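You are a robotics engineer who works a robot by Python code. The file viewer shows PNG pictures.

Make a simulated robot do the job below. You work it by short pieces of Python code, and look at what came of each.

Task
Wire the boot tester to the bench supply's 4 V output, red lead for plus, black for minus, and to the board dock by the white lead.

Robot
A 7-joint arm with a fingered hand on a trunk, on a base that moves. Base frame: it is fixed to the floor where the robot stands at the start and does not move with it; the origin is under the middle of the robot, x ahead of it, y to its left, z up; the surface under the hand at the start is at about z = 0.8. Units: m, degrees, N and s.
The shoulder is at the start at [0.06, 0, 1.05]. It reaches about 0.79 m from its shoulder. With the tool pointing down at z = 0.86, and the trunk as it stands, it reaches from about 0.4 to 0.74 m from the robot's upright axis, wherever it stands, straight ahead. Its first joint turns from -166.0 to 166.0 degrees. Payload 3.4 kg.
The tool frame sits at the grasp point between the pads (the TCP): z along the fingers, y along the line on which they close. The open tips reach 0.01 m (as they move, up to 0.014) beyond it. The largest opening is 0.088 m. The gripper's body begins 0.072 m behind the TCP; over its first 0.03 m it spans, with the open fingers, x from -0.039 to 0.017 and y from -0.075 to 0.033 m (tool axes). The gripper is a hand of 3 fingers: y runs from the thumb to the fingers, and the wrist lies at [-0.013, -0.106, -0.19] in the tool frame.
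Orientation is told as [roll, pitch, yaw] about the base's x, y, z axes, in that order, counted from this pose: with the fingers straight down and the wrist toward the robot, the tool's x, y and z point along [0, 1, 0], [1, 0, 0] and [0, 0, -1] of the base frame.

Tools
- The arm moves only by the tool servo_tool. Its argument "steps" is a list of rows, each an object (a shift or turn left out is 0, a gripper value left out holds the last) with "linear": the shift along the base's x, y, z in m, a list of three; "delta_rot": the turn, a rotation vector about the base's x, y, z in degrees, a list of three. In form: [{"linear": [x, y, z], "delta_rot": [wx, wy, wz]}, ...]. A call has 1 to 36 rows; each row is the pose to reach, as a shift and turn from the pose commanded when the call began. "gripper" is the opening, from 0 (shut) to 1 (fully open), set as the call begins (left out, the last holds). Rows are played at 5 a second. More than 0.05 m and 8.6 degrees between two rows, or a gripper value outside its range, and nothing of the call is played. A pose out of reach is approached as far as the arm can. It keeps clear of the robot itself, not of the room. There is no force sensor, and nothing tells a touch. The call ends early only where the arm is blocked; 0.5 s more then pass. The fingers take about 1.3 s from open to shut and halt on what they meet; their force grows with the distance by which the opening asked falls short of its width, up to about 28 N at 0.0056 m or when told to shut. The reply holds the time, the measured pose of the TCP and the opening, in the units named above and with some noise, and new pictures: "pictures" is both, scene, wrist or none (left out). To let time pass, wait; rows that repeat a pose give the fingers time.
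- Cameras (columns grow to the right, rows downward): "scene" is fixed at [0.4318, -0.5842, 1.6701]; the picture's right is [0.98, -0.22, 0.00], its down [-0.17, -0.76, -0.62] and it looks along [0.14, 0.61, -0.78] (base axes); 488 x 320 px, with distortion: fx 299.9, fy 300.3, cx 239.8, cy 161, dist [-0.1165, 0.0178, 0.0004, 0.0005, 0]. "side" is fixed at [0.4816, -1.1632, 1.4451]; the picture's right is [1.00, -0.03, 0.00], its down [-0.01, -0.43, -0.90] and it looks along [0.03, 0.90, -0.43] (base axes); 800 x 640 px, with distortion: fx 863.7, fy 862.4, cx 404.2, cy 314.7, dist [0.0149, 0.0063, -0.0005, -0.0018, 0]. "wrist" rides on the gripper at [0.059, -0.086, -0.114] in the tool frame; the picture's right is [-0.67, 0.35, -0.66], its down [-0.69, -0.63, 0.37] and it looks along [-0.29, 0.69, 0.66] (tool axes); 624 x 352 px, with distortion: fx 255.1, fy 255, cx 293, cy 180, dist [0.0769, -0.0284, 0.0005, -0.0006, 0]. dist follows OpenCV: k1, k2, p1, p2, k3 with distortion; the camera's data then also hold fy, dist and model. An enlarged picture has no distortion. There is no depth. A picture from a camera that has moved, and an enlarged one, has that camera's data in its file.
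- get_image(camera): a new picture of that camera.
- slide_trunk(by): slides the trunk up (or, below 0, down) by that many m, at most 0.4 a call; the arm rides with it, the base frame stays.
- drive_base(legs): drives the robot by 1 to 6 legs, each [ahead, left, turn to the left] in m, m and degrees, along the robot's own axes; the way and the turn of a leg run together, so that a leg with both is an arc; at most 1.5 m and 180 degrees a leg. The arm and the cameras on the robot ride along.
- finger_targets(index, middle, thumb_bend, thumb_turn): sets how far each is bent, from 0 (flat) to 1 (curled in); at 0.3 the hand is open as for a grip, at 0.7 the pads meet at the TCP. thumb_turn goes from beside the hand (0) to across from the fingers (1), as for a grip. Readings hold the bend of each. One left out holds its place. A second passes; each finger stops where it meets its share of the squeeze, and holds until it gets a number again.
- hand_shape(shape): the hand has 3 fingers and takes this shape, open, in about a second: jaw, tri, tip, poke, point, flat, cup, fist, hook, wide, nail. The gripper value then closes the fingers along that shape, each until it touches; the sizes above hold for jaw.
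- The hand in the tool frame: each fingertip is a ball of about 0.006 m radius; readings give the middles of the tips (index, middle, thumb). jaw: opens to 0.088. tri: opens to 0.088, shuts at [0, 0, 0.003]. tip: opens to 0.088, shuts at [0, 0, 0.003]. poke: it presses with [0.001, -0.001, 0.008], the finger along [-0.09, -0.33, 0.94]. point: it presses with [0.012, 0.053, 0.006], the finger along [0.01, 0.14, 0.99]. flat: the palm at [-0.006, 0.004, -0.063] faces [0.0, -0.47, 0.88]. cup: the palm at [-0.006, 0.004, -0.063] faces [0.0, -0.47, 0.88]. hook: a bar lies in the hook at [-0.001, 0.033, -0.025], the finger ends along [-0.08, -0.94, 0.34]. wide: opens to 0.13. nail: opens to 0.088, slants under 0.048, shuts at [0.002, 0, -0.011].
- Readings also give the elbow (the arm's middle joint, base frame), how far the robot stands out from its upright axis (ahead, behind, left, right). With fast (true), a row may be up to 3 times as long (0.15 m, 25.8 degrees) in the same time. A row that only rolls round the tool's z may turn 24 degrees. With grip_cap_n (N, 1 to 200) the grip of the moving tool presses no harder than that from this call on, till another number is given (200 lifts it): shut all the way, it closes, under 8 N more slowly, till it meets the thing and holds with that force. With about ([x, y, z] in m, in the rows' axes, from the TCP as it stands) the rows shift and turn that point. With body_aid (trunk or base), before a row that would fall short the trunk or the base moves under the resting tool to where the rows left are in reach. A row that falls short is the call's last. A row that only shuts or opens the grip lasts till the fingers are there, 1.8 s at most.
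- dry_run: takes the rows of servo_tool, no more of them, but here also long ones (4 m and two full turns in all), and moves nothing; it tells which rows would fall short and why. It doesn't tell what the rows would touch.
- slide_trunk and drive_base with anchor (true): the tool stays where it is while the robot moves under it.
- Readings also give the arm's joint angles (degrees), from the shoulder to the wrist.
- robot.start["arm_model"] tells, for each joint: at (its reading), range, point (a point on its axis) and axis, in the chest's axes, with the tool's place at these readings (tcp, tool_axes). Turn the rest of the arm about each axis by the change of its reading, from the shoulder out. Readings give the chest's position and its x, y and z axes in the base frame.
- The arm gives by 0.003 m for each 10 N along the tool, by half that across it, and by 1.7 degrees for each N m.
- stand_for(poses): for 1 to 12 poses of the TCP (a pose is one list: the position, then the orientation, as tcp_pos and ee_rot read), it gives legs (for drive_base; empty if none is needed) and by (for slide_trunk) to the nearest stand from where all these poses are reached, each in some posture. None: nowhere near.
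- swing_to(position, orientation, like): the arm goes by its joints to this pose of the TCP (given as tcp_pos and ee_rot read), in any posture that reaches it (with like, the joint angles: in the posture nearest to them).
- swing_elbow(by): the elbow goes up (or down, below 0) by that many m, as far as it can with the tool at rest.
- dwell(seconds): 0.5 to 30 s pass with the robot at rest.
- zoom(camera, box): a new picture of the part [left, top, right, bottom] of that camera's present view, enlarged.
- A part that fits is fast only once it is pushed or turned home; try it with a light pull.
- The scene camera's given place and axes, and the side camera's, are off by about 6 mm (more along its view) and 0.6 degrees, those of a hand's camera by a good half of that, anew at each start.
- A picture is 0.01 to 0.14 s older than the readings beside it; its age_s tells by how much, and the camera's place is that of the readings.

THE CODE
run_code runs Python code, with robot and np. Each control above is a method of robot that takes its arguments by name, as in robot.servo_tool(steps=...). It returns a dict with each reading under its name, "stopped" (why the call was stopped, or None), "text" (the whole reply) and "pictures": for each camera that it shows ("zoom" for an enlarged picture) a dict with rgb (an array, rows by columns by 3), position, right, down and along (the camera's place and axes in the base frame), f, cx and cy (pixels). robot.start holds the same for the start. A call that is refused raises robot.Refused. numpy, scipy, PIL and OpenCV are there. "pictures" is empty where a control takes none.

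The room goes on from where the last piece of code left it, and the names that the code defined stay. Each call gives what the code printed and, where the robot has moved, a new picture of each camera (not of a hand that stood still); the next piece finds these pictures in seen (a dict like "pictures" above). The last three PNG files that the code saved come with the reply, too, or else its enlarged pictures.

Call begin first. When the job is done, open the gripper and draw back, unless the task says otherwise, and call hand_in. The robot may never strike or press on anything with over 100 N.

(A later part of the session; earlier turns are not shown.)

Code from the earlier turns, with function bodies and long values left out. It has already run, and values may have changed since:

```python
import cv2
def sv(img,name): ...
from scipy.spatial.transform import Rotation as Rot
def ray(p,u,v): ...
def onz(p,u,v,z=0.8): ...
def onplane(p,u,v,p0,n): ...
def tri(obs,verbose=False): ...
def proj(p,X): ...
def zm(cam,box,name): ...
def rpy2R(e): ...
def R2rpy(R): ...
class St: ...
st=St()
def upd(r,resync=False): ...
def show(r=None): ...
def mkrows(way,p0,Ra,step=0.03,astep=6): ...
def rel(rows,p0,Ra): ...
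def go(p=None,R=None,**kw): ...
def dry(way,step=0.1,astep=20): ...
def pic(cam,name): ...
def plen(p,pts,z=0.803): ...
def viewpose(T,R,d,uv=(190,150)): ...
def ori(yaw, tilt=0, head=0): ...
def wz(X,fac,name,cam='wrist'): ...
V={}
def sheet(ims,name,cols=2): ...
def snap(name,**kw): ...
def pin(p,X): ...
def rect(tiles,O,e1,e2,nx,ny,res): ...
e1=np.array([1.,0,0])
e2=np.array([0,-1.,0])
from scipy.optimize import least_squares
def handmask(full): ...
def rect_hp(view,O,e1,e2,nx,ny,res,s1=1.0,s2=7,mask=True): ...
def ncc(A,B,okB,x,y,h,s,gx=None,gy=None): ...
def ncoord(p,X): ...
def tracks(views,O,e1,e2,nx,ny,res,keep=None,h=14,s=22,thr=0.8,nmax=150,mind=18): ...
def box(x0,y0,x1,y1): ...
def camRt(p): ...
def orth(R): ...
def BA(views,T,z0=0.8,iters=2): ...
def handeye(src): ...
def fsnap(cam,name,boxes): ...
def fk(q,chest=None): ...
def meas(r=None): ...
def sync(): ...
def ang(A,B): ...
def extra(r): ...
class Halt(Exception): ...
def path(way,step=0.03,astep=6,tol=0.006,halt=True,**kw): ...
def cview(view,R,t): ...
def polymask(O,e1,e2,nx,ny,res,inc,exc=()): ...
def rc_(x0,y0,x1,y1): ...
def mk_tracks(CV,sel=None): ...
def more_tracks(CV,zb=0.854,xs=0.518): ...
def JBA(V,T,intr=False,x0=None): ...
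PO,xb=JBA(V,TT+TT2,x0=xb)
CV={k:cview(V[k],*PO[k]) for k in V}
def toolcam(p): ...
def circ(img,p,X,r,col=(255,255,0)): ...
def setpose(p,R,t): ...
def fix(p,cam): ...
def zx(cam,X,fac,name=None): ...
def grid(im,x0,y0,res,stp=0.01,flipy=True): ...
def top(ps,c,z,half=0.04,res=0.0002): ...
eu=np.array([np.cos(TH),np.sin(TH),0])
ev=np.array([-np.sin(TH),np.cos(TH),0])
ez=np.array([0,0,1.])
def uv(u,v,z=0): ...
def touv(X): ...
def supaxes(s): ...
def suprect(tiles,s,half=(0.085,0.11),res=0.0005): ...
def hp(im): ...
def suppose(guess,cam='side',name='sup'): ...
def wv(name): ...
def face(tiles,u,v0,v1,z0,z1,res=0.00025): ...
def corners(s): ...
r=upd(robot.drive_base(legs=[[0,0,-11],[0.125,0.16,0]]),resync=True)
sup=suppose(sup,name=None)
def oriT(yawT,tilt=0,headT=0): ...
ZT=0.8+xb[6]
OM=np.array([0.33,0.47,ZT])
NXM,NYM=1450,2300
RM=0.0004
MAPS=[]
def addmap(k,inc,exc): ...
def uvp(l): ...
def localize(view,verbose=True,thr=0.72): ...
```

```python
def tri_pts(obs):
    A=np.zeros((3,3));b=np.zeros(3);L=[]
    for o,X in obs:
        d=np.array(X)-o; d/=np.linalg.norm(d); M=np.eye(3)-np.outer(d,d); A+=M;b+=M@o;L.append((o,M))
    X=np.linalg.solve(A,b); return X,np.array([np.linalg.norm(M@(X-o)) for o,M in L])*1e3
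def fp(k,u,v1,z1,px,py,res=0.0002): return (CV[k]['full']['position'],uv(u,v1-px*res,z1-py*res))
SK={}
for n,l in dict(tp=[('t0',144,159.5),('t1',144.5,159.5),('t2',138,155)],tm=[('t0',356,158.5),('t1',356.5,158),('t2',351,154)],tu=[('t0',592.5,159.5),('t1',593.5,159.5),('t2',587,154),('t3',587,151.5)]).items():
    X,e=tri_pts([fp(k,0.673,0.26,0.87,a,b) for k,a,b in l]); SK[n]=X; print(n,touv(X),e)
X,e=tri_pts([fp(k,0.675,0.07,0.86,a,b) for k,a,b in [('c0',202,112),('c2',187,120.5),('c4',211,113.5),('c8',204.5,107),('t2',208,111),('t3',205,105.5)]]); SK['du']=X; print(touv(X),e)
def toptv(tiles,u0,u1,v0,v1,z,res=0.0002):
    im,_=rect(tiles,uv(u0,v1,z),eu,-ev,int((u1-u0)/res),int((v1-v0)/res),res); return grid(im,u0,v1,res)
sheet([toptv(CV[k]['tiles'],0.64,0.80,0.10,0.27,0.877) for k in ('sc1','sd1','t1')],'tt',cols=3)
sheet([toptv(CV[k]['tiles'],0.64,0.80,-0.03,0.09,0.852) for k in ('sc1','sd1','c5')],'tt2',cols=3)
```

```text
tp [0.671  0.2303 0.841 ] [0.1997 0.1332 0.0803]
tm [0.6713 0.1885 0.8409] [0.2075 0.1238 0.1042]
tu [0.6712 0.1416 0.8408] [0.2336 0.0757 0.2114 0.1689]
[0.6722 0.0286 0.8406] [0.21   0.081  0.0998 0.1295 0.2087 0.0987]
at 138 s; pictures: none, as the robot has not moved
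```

View /workdir/runs/start0/tt.png

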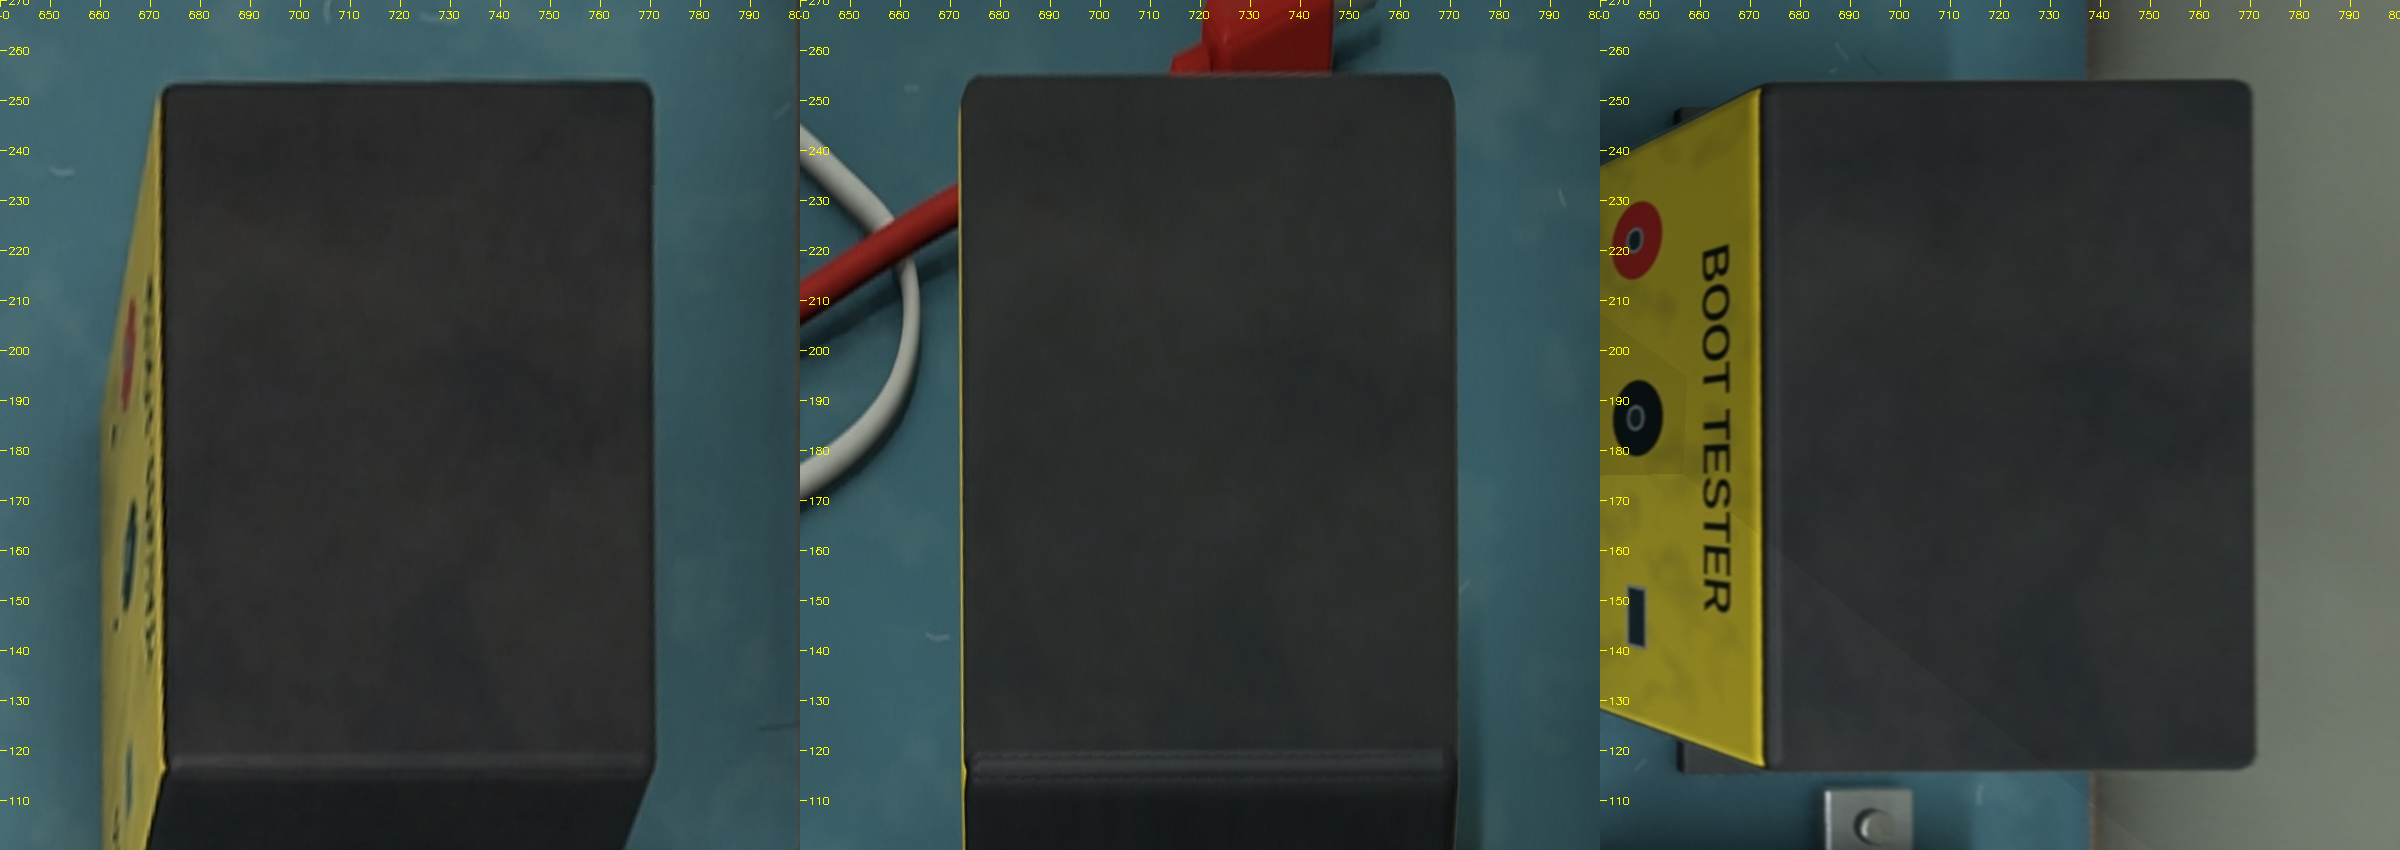

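View /workdir/runs/start0/tt2.png

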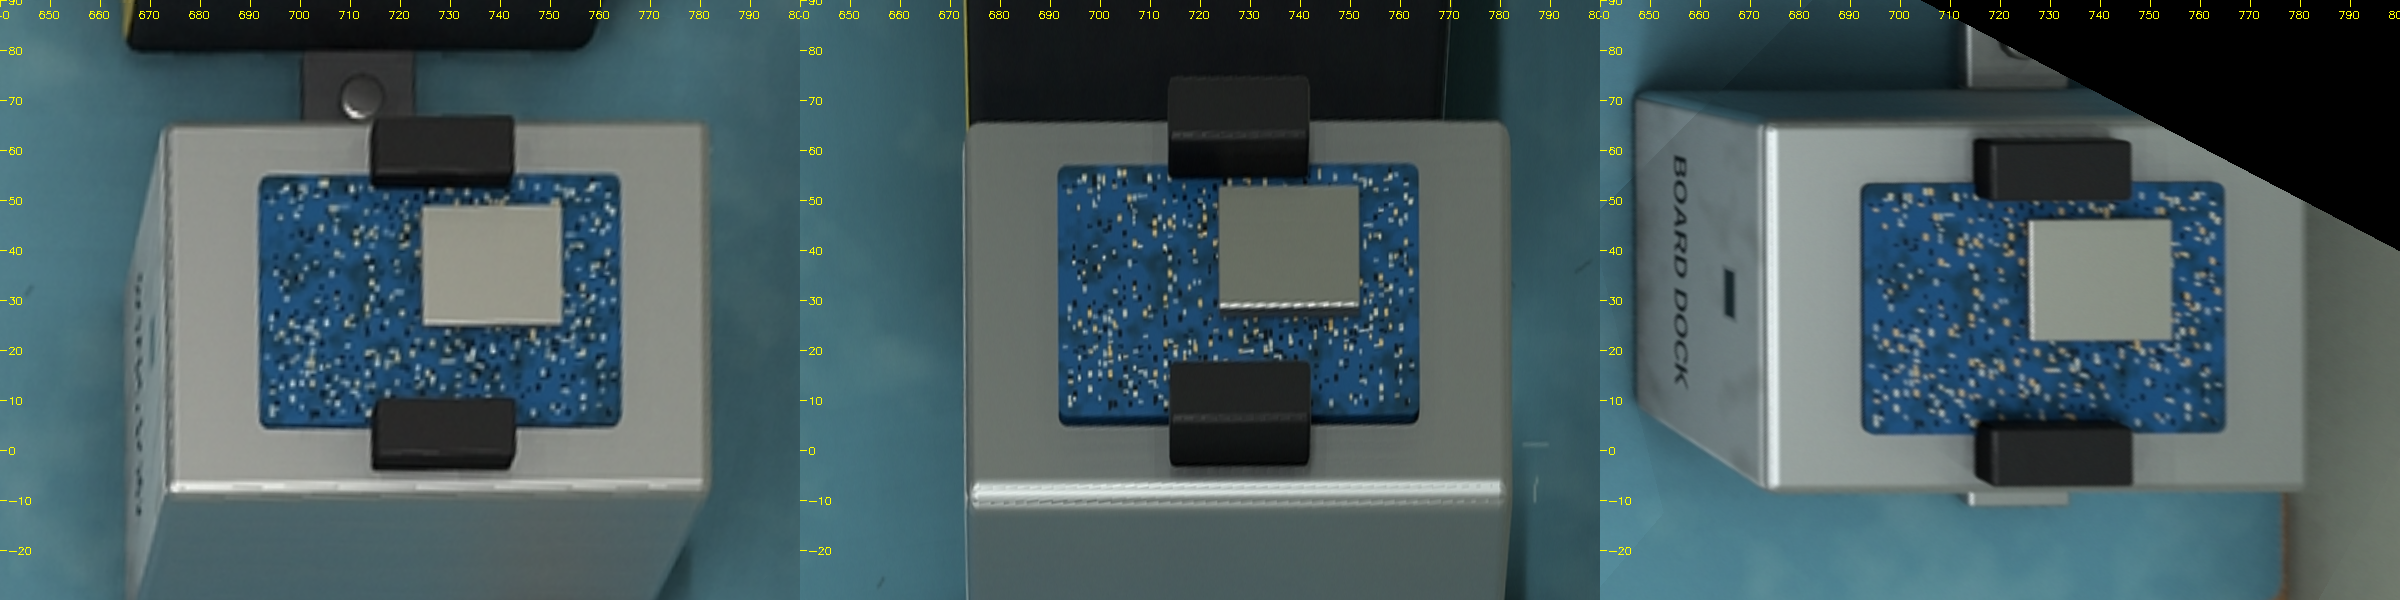

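```python
SK=dict(tp=uv(0.6715,0.2305,0.8406),tm=uv(0.6717,0.1886,0.8406),tu=uv(0.6718,0.1416,0.8405),du=uv(0.6724,0.0286,0.8406))
def grip(w,**kw):
    r=robot.servo_tool(steps=[dict(linear=[0,0,0])],gripper=float(np.clip(w/0.088,0,1)),**kw); st.last=r
    ex=extra(r)
    if ex: print('NOTE',ex)
    return r
path([(uv(0.60,0.0,1.0),oriT(10,0)),(uv(0.62,0.06,1.02),oriT(0,0))])
r=grip(0.011); print(r['gripper_width'],r['fingertips'],r['bend'])
def toolrect(p,plane,c=(0,0),half=(0.09,0.1),res=0.0003):
    t,R=meas()
    a=R[:,0] if plane=='xz' else R[:,1]
    O_=t+a*(c[0]-half[0])+R[:,2]*(c[1]-half[1])
    im,_=rect([p],O_,a,R[:,2],int(2*half[0]/res),int(2*half[1]/res),res)
    return grid(im,c[0]-half[0],-(c[1]-half[1]),res)
a=zx('side',st.p+[0,0,0.0],6); i1=toolrect(a,'yz',(0,-0.02),(0.05,0.04),0.00015)
w1=zx('wrist',st.p,3)
r=upd(robot.hand_shape(shape='nail')); r=grip(0.011); print(r['gripper_width'],r['fingertips'],r['bend'])
a=zx('side',st.p+[0,0,0.0],6); i2=toolrect(a,'yz',(0,-0.02),(0.05,0.04),0.00015)
w2=zx('wrist',st.p,3)
sheet([i1,i2,w1['rgb'],w2['rgb']],'prof')
r=upd(robot.hand_shape(shape='jaw')); r=grip(0.011)
go(uv(0.62,0.10,1.02),oriT(-90,0)); show()
a=zx('side',st.p+[0,0.03,0.08],4,'a')
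```

```text
0.0082 [[0.0054, 0.0117, 0.0042], [-0.0092, 0.0112, 0.0025], [-0.0004, -0.0119, 0.0031]] [0.64, 0.65, 0.66, 1.0]
0.0114 [[0.0017, 0.0108, -0.0111], [-0.0081, -0.0032, -0.0402], [0.002, -0.0114, -0.0112]] [0.73, 0.93, 0.5, 1.0]
t 154.9 tcp [0.6255, -0.0207, 1.0195] rot [0.1, 0.0, -100.8] w 0.0111 stopped None 
  q [-5.1, 20.0, 1.4, 89.9, -38.2, 78.0, 107.3] elbow [0.3287, 0.108, 1.284] trunk [-0.523, 0.067] base [0.1556, 0.1362, -10.9]
at 155 s; pictures: scene, wrist, side, prof.png, a.png
```

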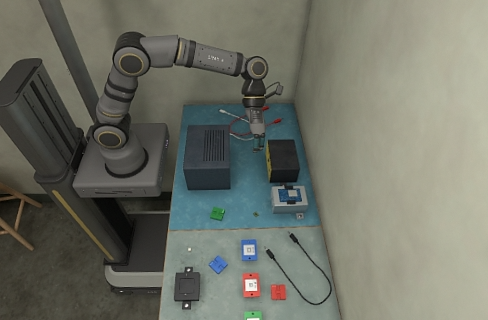

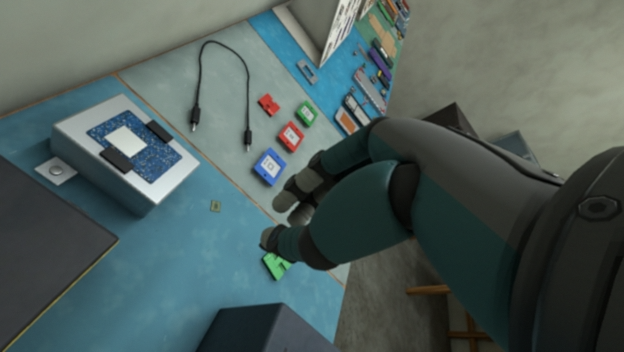

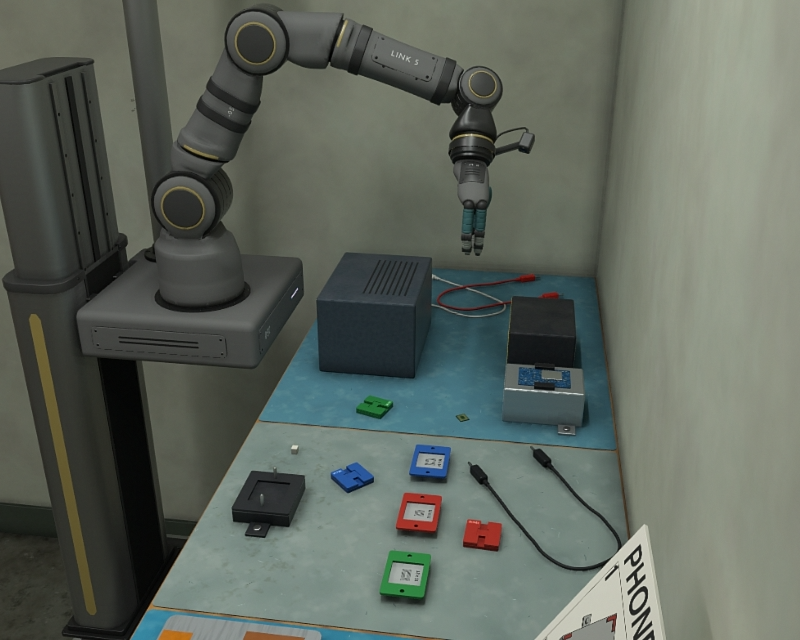

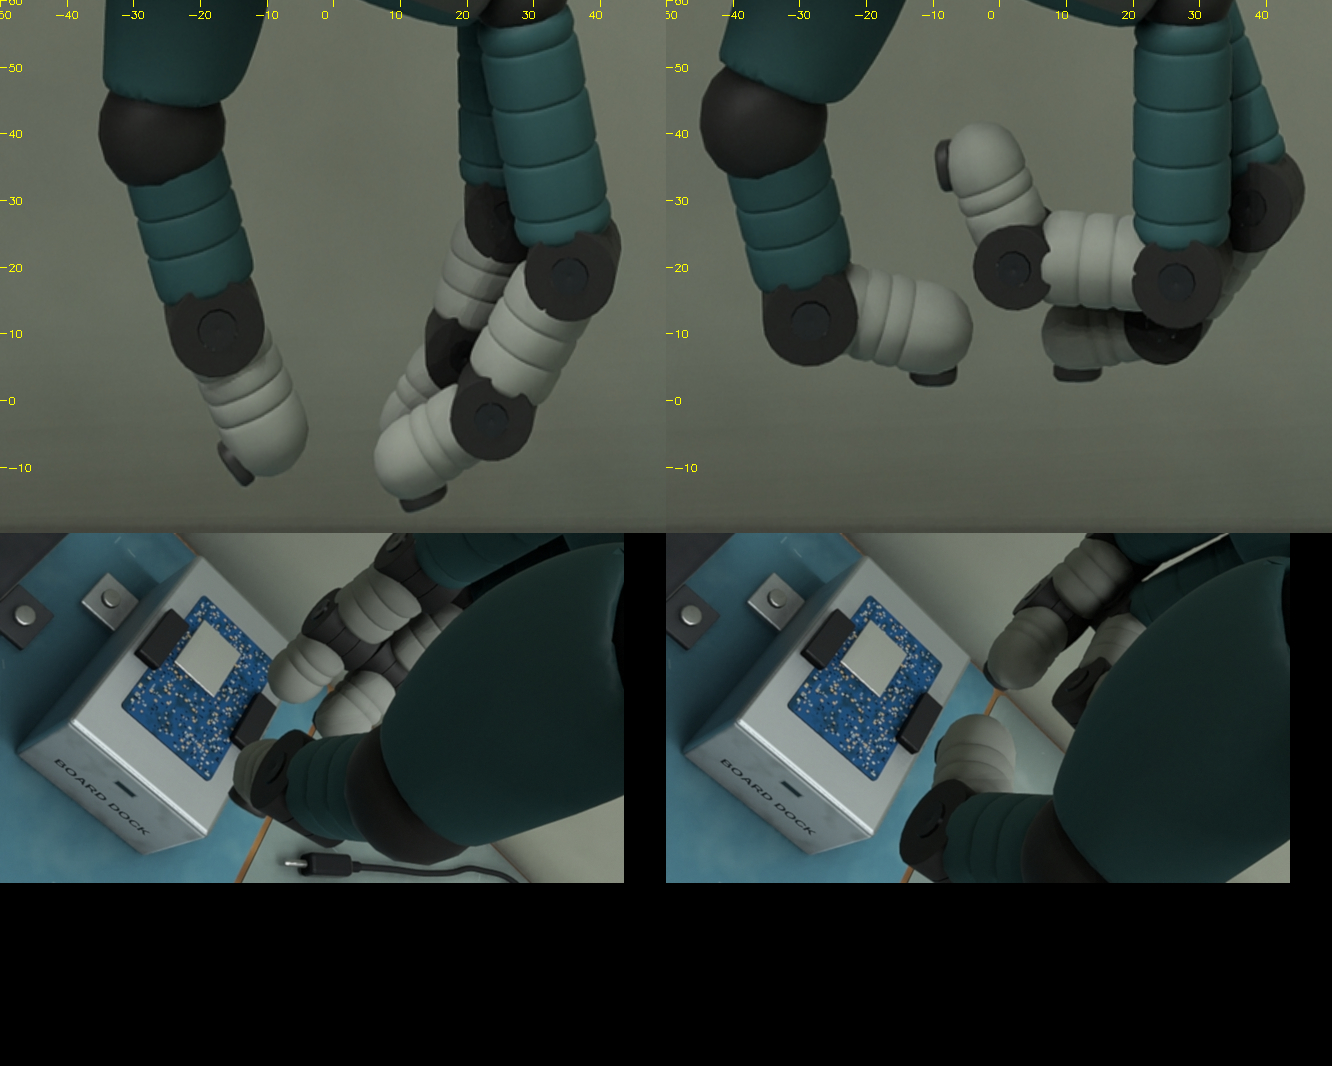

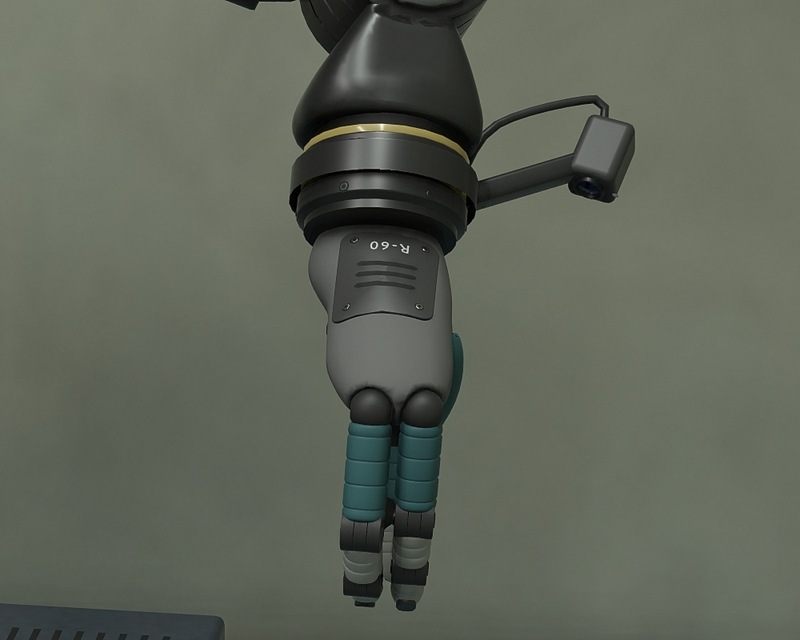

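```python
PL=dict(ban=dict(L=0.030,W=0.011,H=0.011,l=0.014,w=0.004,h=0.004),A=dict(L=0.028,W=0.016,H=0.008,l=0.010,w=0.012,h=0.0045),C=dict(L=0.024,W=0.0125,H=0.007,l=0.007,w=0.0083,h=0.003))
def frameT(headT,pitch=0,roll=0):
    return Rot.from_euler('ZYX',[headT-11,-pitch,roll],degrees=True).as_matrix()   # columns: forward,left,up
def line3(im,p,A,B,col):
    a,b=proj(p,[A,B]); cv2.line(im,tuple((a*16).round().astype(int).tolist()),tuple((b*16).round().astype(int).tolist()),col,1,cv2.LINE_AA,4)
def wire(im,p,F,R,x0,x1,w,h,col):
    c=[[F+R@np.array([x,sy*w/2,sz*h/2]) for sy,sz in((1,1),(1,-1),(-1,-1),(-1,1))] for x in (x0,x1)]
    for i in range(4):
        line3(im,p,c[0][i],c[1][i],col)
        for k in(0,1): line3(im,p,c[k][i],c[k][(i+1)%4],col)
def ovl(p,kind,F,R,im=None,col=(0,255,0)):
    im=p['rgb'].copy() if im is None else im; m=PL[kind]
    wire(im,p,F,R,-m['L'],0,m['W'],m['H'],col)
    if kind=='ban':
        line3(im,p,F,F+R[:,0]*m['l'],(255,255,0)); circ(im,p,F+R[:,0]*(m['l']-0.002),0.002)
    else: wire(im,p,F,R,0,m['l'],m['w'],m['h'],(255,255,0))
    return im
# clearance model
HS=[((0.005,0.033,-0.025),0.008),((-0.009,0.035,-0.025),0.008),((0.006,0.027,-0.06),0.011),((-0.011,0.027,-0.06),0.011),((0.002,-0.026,-0.04),0.012),((0.002,-0.03,-0.065),0.018),((-0.005,-0.005,-0.08),0.022),((-0.01,-0.035,-0.095),0.027),((-0.013,-0.064,-0.128),0.037),((-0.013,-0.085,-0.16),0.04),((-0.013,-0.106,-0.19),0.05),((0.058,-0.092,-0.118),0.021)]
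def boxd(X,c,A,h):
    q=np.abs((X-c)@A)-h; return np.linalg.norm(np.maximum(q,0))+min(q.max(),0)
def obst():
    a,b=supaxes(sup); T=np.stack([eu,ev,ez],1)
    return dict(sup=(np.array([sup[0],sup[1],0.861]),np.stack([a,b,ez],1),np.array([0.075,0.1,0.062])),tes=(uv(0.722,0.185,0.838),T,np.array([0.05,0.069,0.039])),dock=(uv(0.727,0.029,0.828),T,np.array([0.055,0.037,0.032])),wallL=(uv(0.5,1.06,1),T,np.array([2,.5,2])),wallB=(uv(1.327,0,1),T,np.array([.5,2,2])))
def clear(p,R,q=None,verbose=True):
    S=[(p+R@np.array(c),r,'h%d'%i) for i,(c,r) in enumerate(HS)]
    if q is not None:
        pts=fk(q)[2]
        for t in np.linspace(0,1,6): S.append((pts[3]+(pts[5]-pts[3])*t,0.055 if t<0.3 else 0.045,'fore'))
    out={}
    for n,o in obst().items():
        d=[(boxd(X,*o)-r,nm) for X,r,nm in S]; out[n]=(round(min(d)[0],3),min(d)[1])
    if verbose: print('clear',{k:(float(v[0]),v[1]) for k,v in out.items() if v[0]<0.08})
    return out
go(uv(0.62,0.30,1.0),oriT(-30,0)); show(); clear(st.p,st.R,st.last['joint angles'])
F=uv(0.751,0.436,ZT+0.0055); Rp=frameT(27)
ps=[zx(c,F-0.01*Rp[:,0],6) for c in ('side','scene','wrist')]
sheet([ovl(p,'ban',F,Rp) for p in ps]+[toptv([ps[1]],0.70,0.78,0.40,0.47,ZT+0.0055,0.00015)],'ov')
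```

```text
t 158.0 tcp [0.6631, 0.1784, 0.9985] rot [-0.2, -0.4, -40.8] w 0.0111 stopped None 
  q [-16.1, 13.0, 14.1, 103.8, -45.9, 52.2, 84.7] elbow [0.2984, 0.1374, 1.2907] trunk [-0.523, 0.067] base [0.1556, 0.1362, -10.9]
clear {}
at 158 s; pictures: scene, wrist, side, ov.png
```

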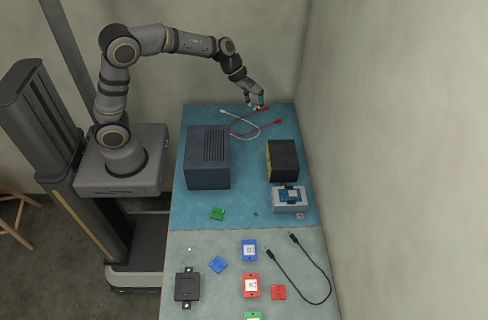

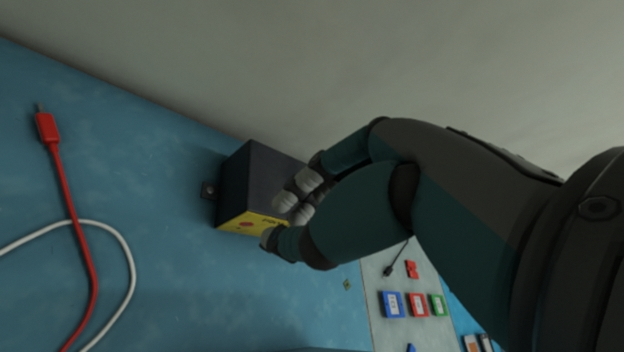

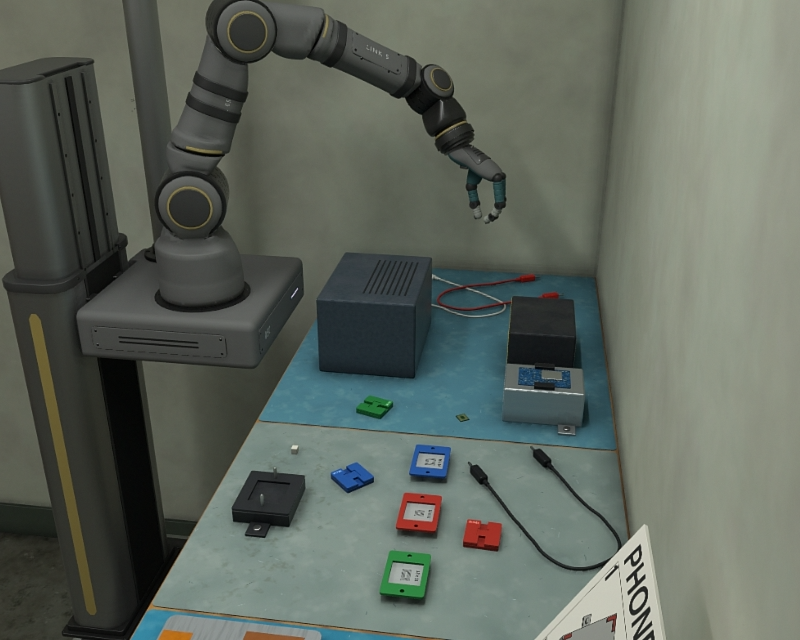

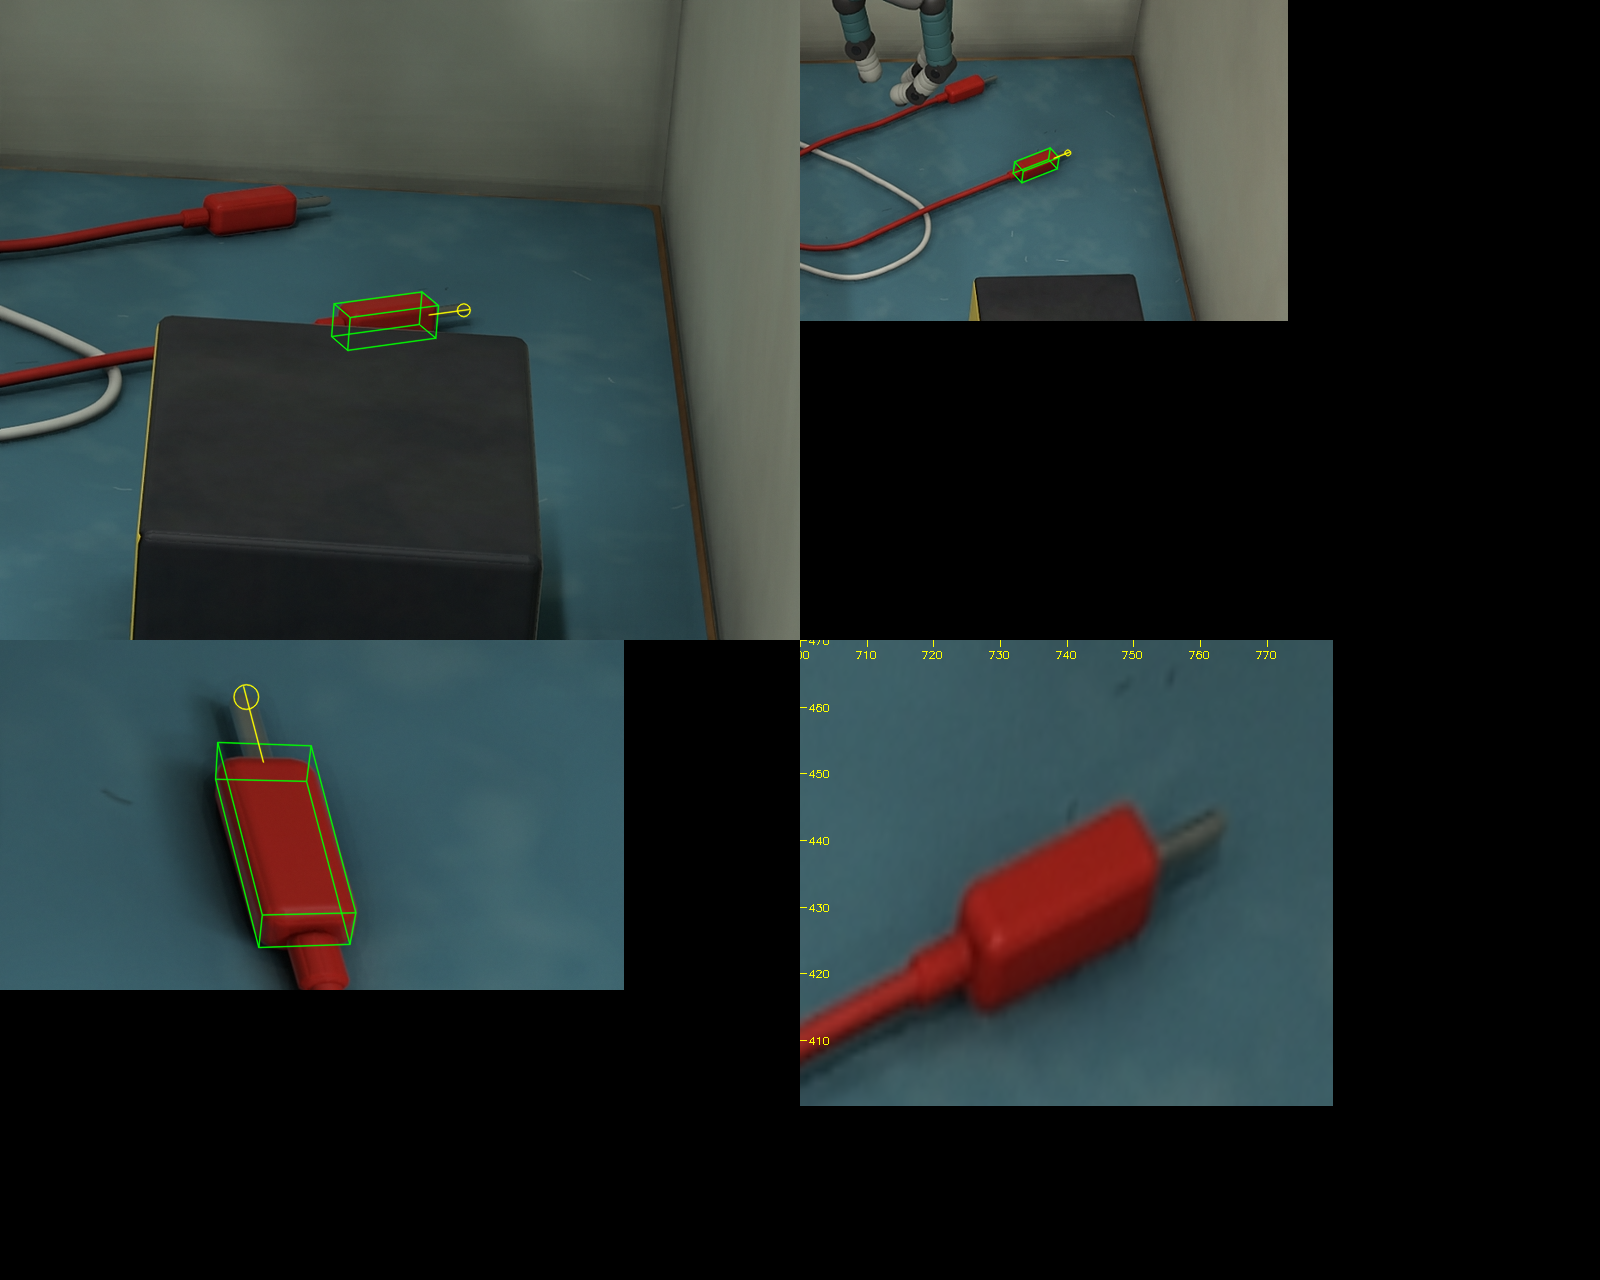

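```python
def gpose(F,headT,back=0.017,theta=0,mis=0,sign=1,dz=0.0125):
    Rp=frameT(headT); p=np.array(F)-back*Rp[:,0]; p[2]=ZT+dz
    return p,oriT(headT+mis-90*sign,theta,headT+mis)
F=uv(0.7505,0.4365,ZT+0.0055)
for th,mis in((0,0),(6,0),(6,8),(8,12)):
    p,R=gpose(F,27.5,theta=th,mis=mis); print(th,mis); clear(p,R)
p,R=gpose(F,27.5,theta=6,mis=8)
dry([(p+[0,0,0.1],R),(p,R)])
```

```text
0 0
clear {'wallL': (-0.007, 'h10'), 'wallB': (0.062, 'h11')}
6 0
clear {'wallL': (0.002, 'h10'), 'wallB': (0.066, 'h0')}
6 8
clear {'wallL': (0.009, 'h11'), 'wallB': (0.062, 'h0')}
8 12
clear {'wallL': (0.013, 'h11'), 'wallB': (0.061, 'h0')}
every row is in reach
fingertips at the last pose, as now bent (base frame): [[0.813, 0.273, 0.808], [0.8, 0.266, 0.806], [0.799, 0.292, 0.808]]
at 158 s; pictures: scene, wrist, side
```

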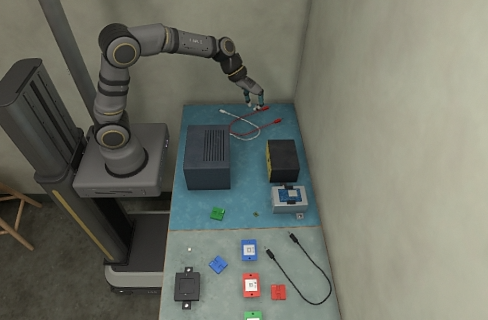

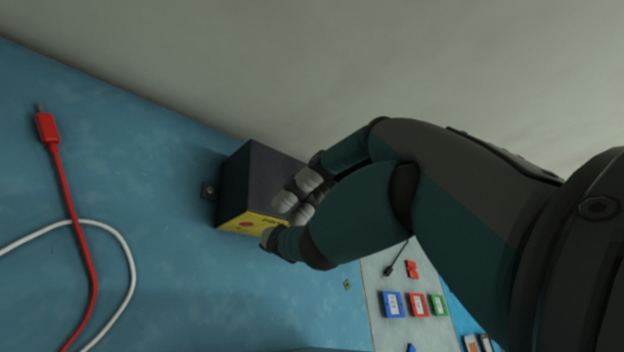

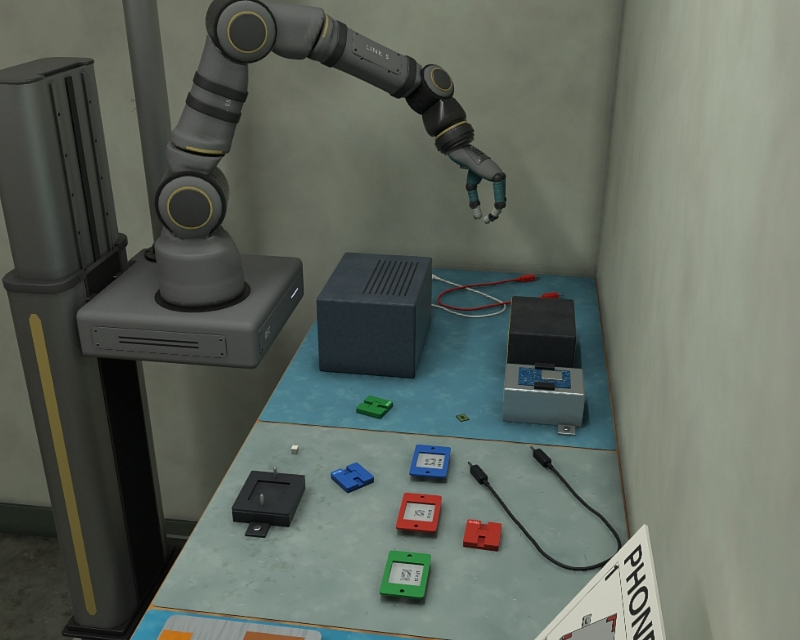

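```python
def settle(p,R=None,n=1,**kw):
    "go to p, then trim by the measured pose"
    go(p,R,**kw)
    for i in range(n):
        pm,Rm=meas(); d=np.array(p)-pm
        if np.linalg.norm(d)>0.0007: go(st.p+d*0.8)
    return meas()[0]-p
r=grip(0.07); print(r['gripper_width'],r['fingertips'])
p,R=gpose(F,27.5,theta=3,mis=10,dz=0.013)
p=p+R[:,1]*0.021; p[2]=ZT+0.013; clear(p,R)
go(p+[0,0,0.10],R); show(); clear(st.p,st.R,st.last['joint angles'])
print(settle(p+[0,0,0.025],step=0.02)); show(); clear(st.p,st.R,st.last['joint angles'])
ps=[zx(c,F-0.01*Rp[:,0],f) for c,f in (('side',4),('scene',4),('wrist',2))]
sheet([q['rgb'] for q in ps],'ov')
```

```text
0.0705 [[0.0051, 0.0414, 0.0041], [-0.0085, 0.0401, 0.0024], [0.0004, -0.0412, 0.0027]]
clear {'wallL': (0.023, 'h11'), 'wallB': (0.048, 'h0')}
NOTE ['out of reach, approached as far as the arm can: row 7 (row 7: the arm is stretched; short by 0.009 m and 1.0 degrees)']
OFF None [-0.0055 -0.0033  0.0036] 1.4175714479077388
t 161.4 tcp [0.8076, 0.2584, 0.9152] rot [2.9, -0.2, -62.1] w 0.0706 stopped None 
  q [-31.6, 75.3, 13.3, 16.4, -50.0, 84.6, 89.7] elbow [0.4482, 0.2184, 1.0777] trunk [-0.523, 0.067] base [0.1556, 0.1362, -10.9]
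Traceback (most recent call last):
  File "code38", line 12, in <module>
    go(p+[0,0,0.10],R); show(); clear(st.p,st.R,st.last['joint angles'])
    ~~^^^^^^^^^^^^^^^^
  File "code3", line 39, in go
    return path([(st.p if p is None else p,R)],**kw)
  File "code17", line 20, in path
    if halt: raise Halt()
             ^^^^^^^^^^^^
Halt
at 161 s; pictures: scene, wrist, side
```

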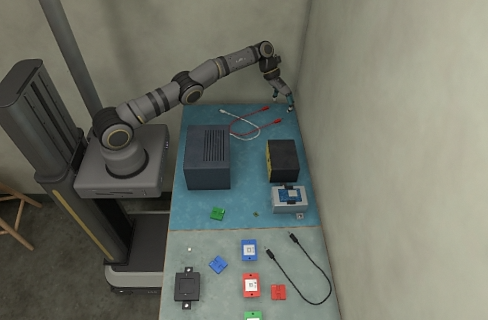

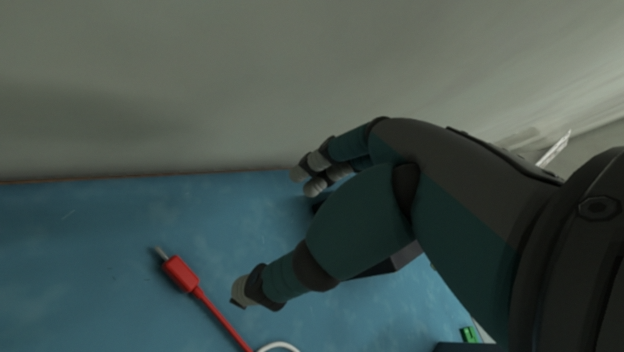

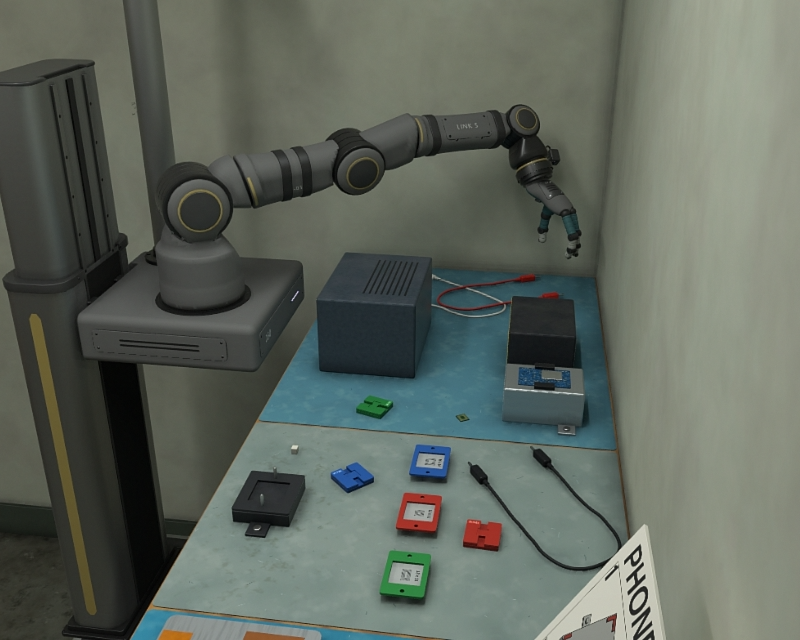

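```python
r=grip(0.05); ft=np.array(r['fingertips']); print(ft)
R=oriT(-40,16,5)
th=uv(0.7285,0.4445,ZT+0.0105); p=th-R@ft[2]; print(touv(p),touv(p+ft@R.T)); clear(p,R)
go(p+[-0.01,0,0.09],R); show(); clear(st.p,st.R,st.last['joint angles'])
print(settle(p+[0,0,0.02],step=0.02)); show(); clear(st.p,st.R,st.last['joint angles'])
ps=[zx(c,F-0.01*Rp[:,0],f) for c,f in (('side',4),('scene',4),('wrist',2))]
sheet([q['rgb'] for q in ps],'ov')
```

```text
[[ 0.0046  0.0311  0.0031]
 [-0.0089  0.0308  0.003 ]
 [-0.0003 -0.0309  0.0025]]
[0.7508 0.4247 0.8176] [[0.7775 0.4083 0.8216]
 [0.7689 0.3981 0.819 ]
 [0.7285 0.4445 0.8091]]
clear {'wallL': (0.013, 'h11'), 'wallB': (0.048, 'h0')}
t 164.2 tcp [0.8075, 0.2727, 0.9074] rot [11.5, -11.0, -52.6] w 0.0491 stopped None 
  q [-33.5, 54.3, 6.3, 61.1, -61.7, 58.6, 112.5] elbow [0.4216, 0.2122, 1.1665] trunk [-0.517, 0.073] base [0.1556, 0.1362, -10.9]
clear {'wallL': (0.015, 'h11'), 'wallB': (0.057, 'h0')}
[-0.0008 -0.0006  0.0022]
t 166.2 tcp [0.8173, 0.2731, 0.8398] rot [11.5, -11.0, -52.6] w 0.0491 stopped None 
  q [-34.4, 64.4, 3.9, 55.8, -63.1, 54.9, 116.7] elbow [0.4386, 0.2224, 1.1254] trunk [-0.517, 0.073] base [0.1556, 0.1362, -10.9]
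clear {'wallL': (0.014, 'h11'), 'wallB': (0.048, 'h0')}
at 166 s; pictures: scene, wrist, side, ov.png
```

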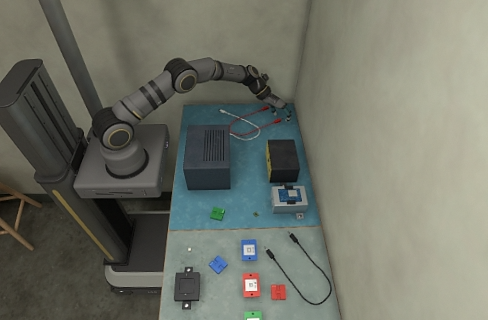

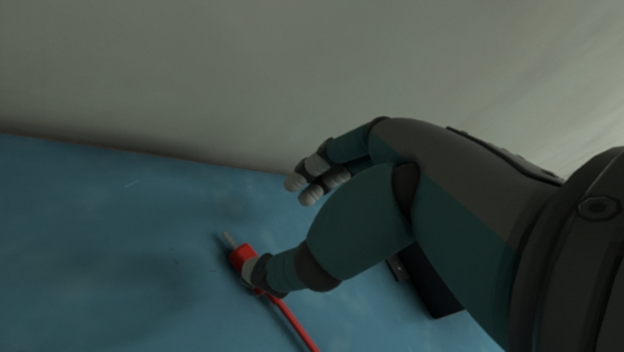

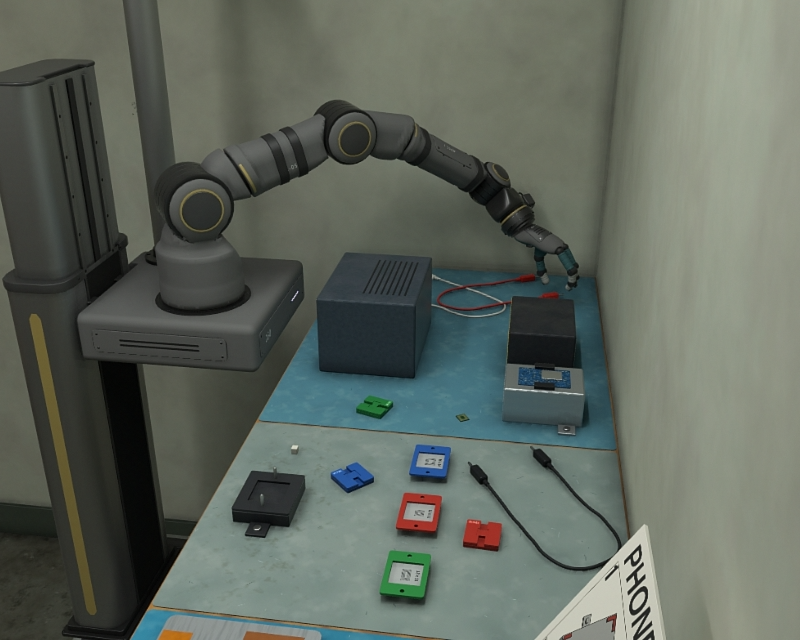

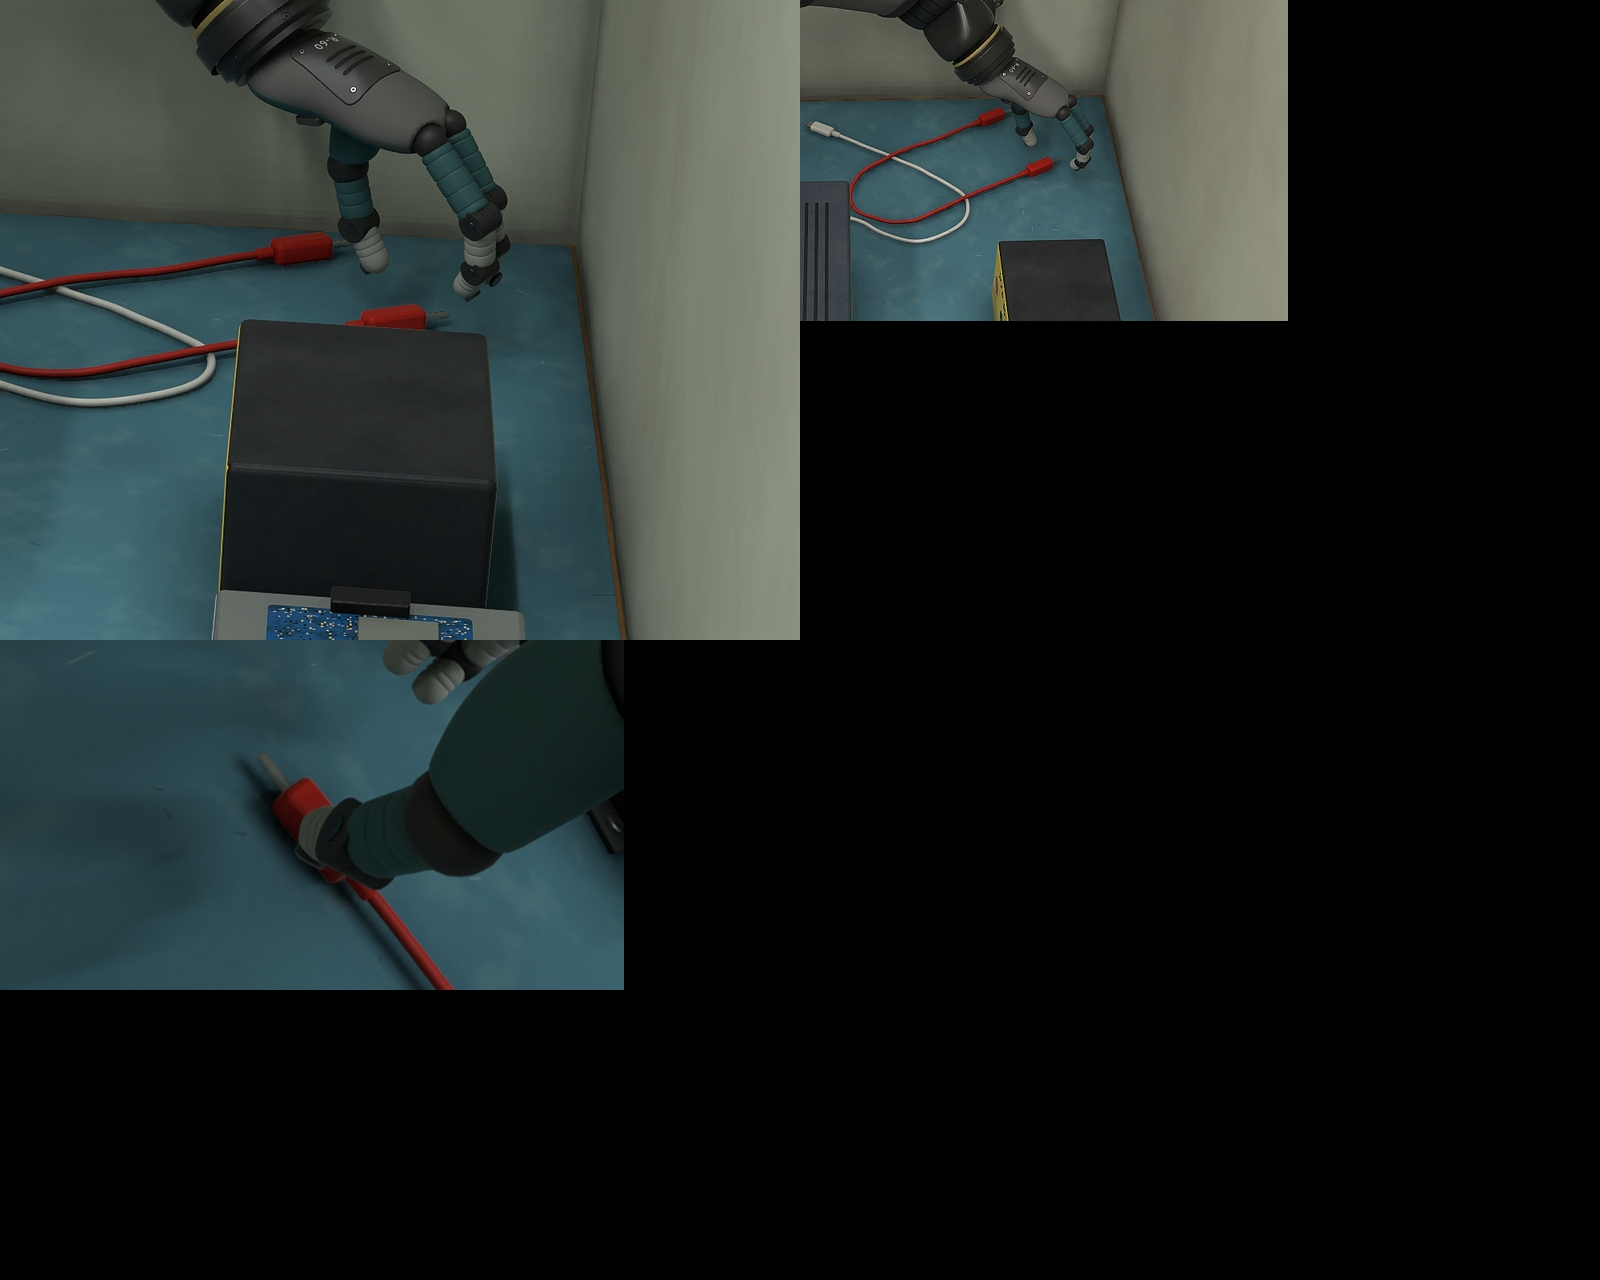

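```python
p2=p+[0,0,-0.0015]
print(settle(p2,step=0.007))
go(st.p-0.058*ev,step=0.005); show()
go(st.p+0.006*ev); go(st.p+[0,0,0.06]-0.03*eu,step=0.02)
def look(c,z=None,half=0.04,cams=('scene','wrist','side'),name='lk'):
    z=ZT+0.0055 if z is None else z; ims=[];ps=[]
    for cam in cams:
        q=zx(cam,uv(c[0],c[1],z),6 if cam!='wrist' else 3); ps.append(q); ims.append(toptv([q],c[0]-half,c[0]+half,c[1]-half,c[1]+half,z,half/250))
    sheet(ims,name,cols=3); return ps
ps=look((0.735,0.38))
```

```text
[-0.0004 -0.0013 -0.0002]
t 170.7 tcp [0.8051, 0.2159, 0.8163] rot [11.5, -11.0, -52.6] w 0.0502 stopped None 
  q [-30.8, 59.2, 0.9, 70.4, -68.7, 45.9, 124.7] elbow [0.4364, 0.2022, 1.152] trunk [-0.517, 0.073] base [0.1556, 0.1362, -10.9]
at 174 s; pictures: scene, wrist, side, lk.png
```

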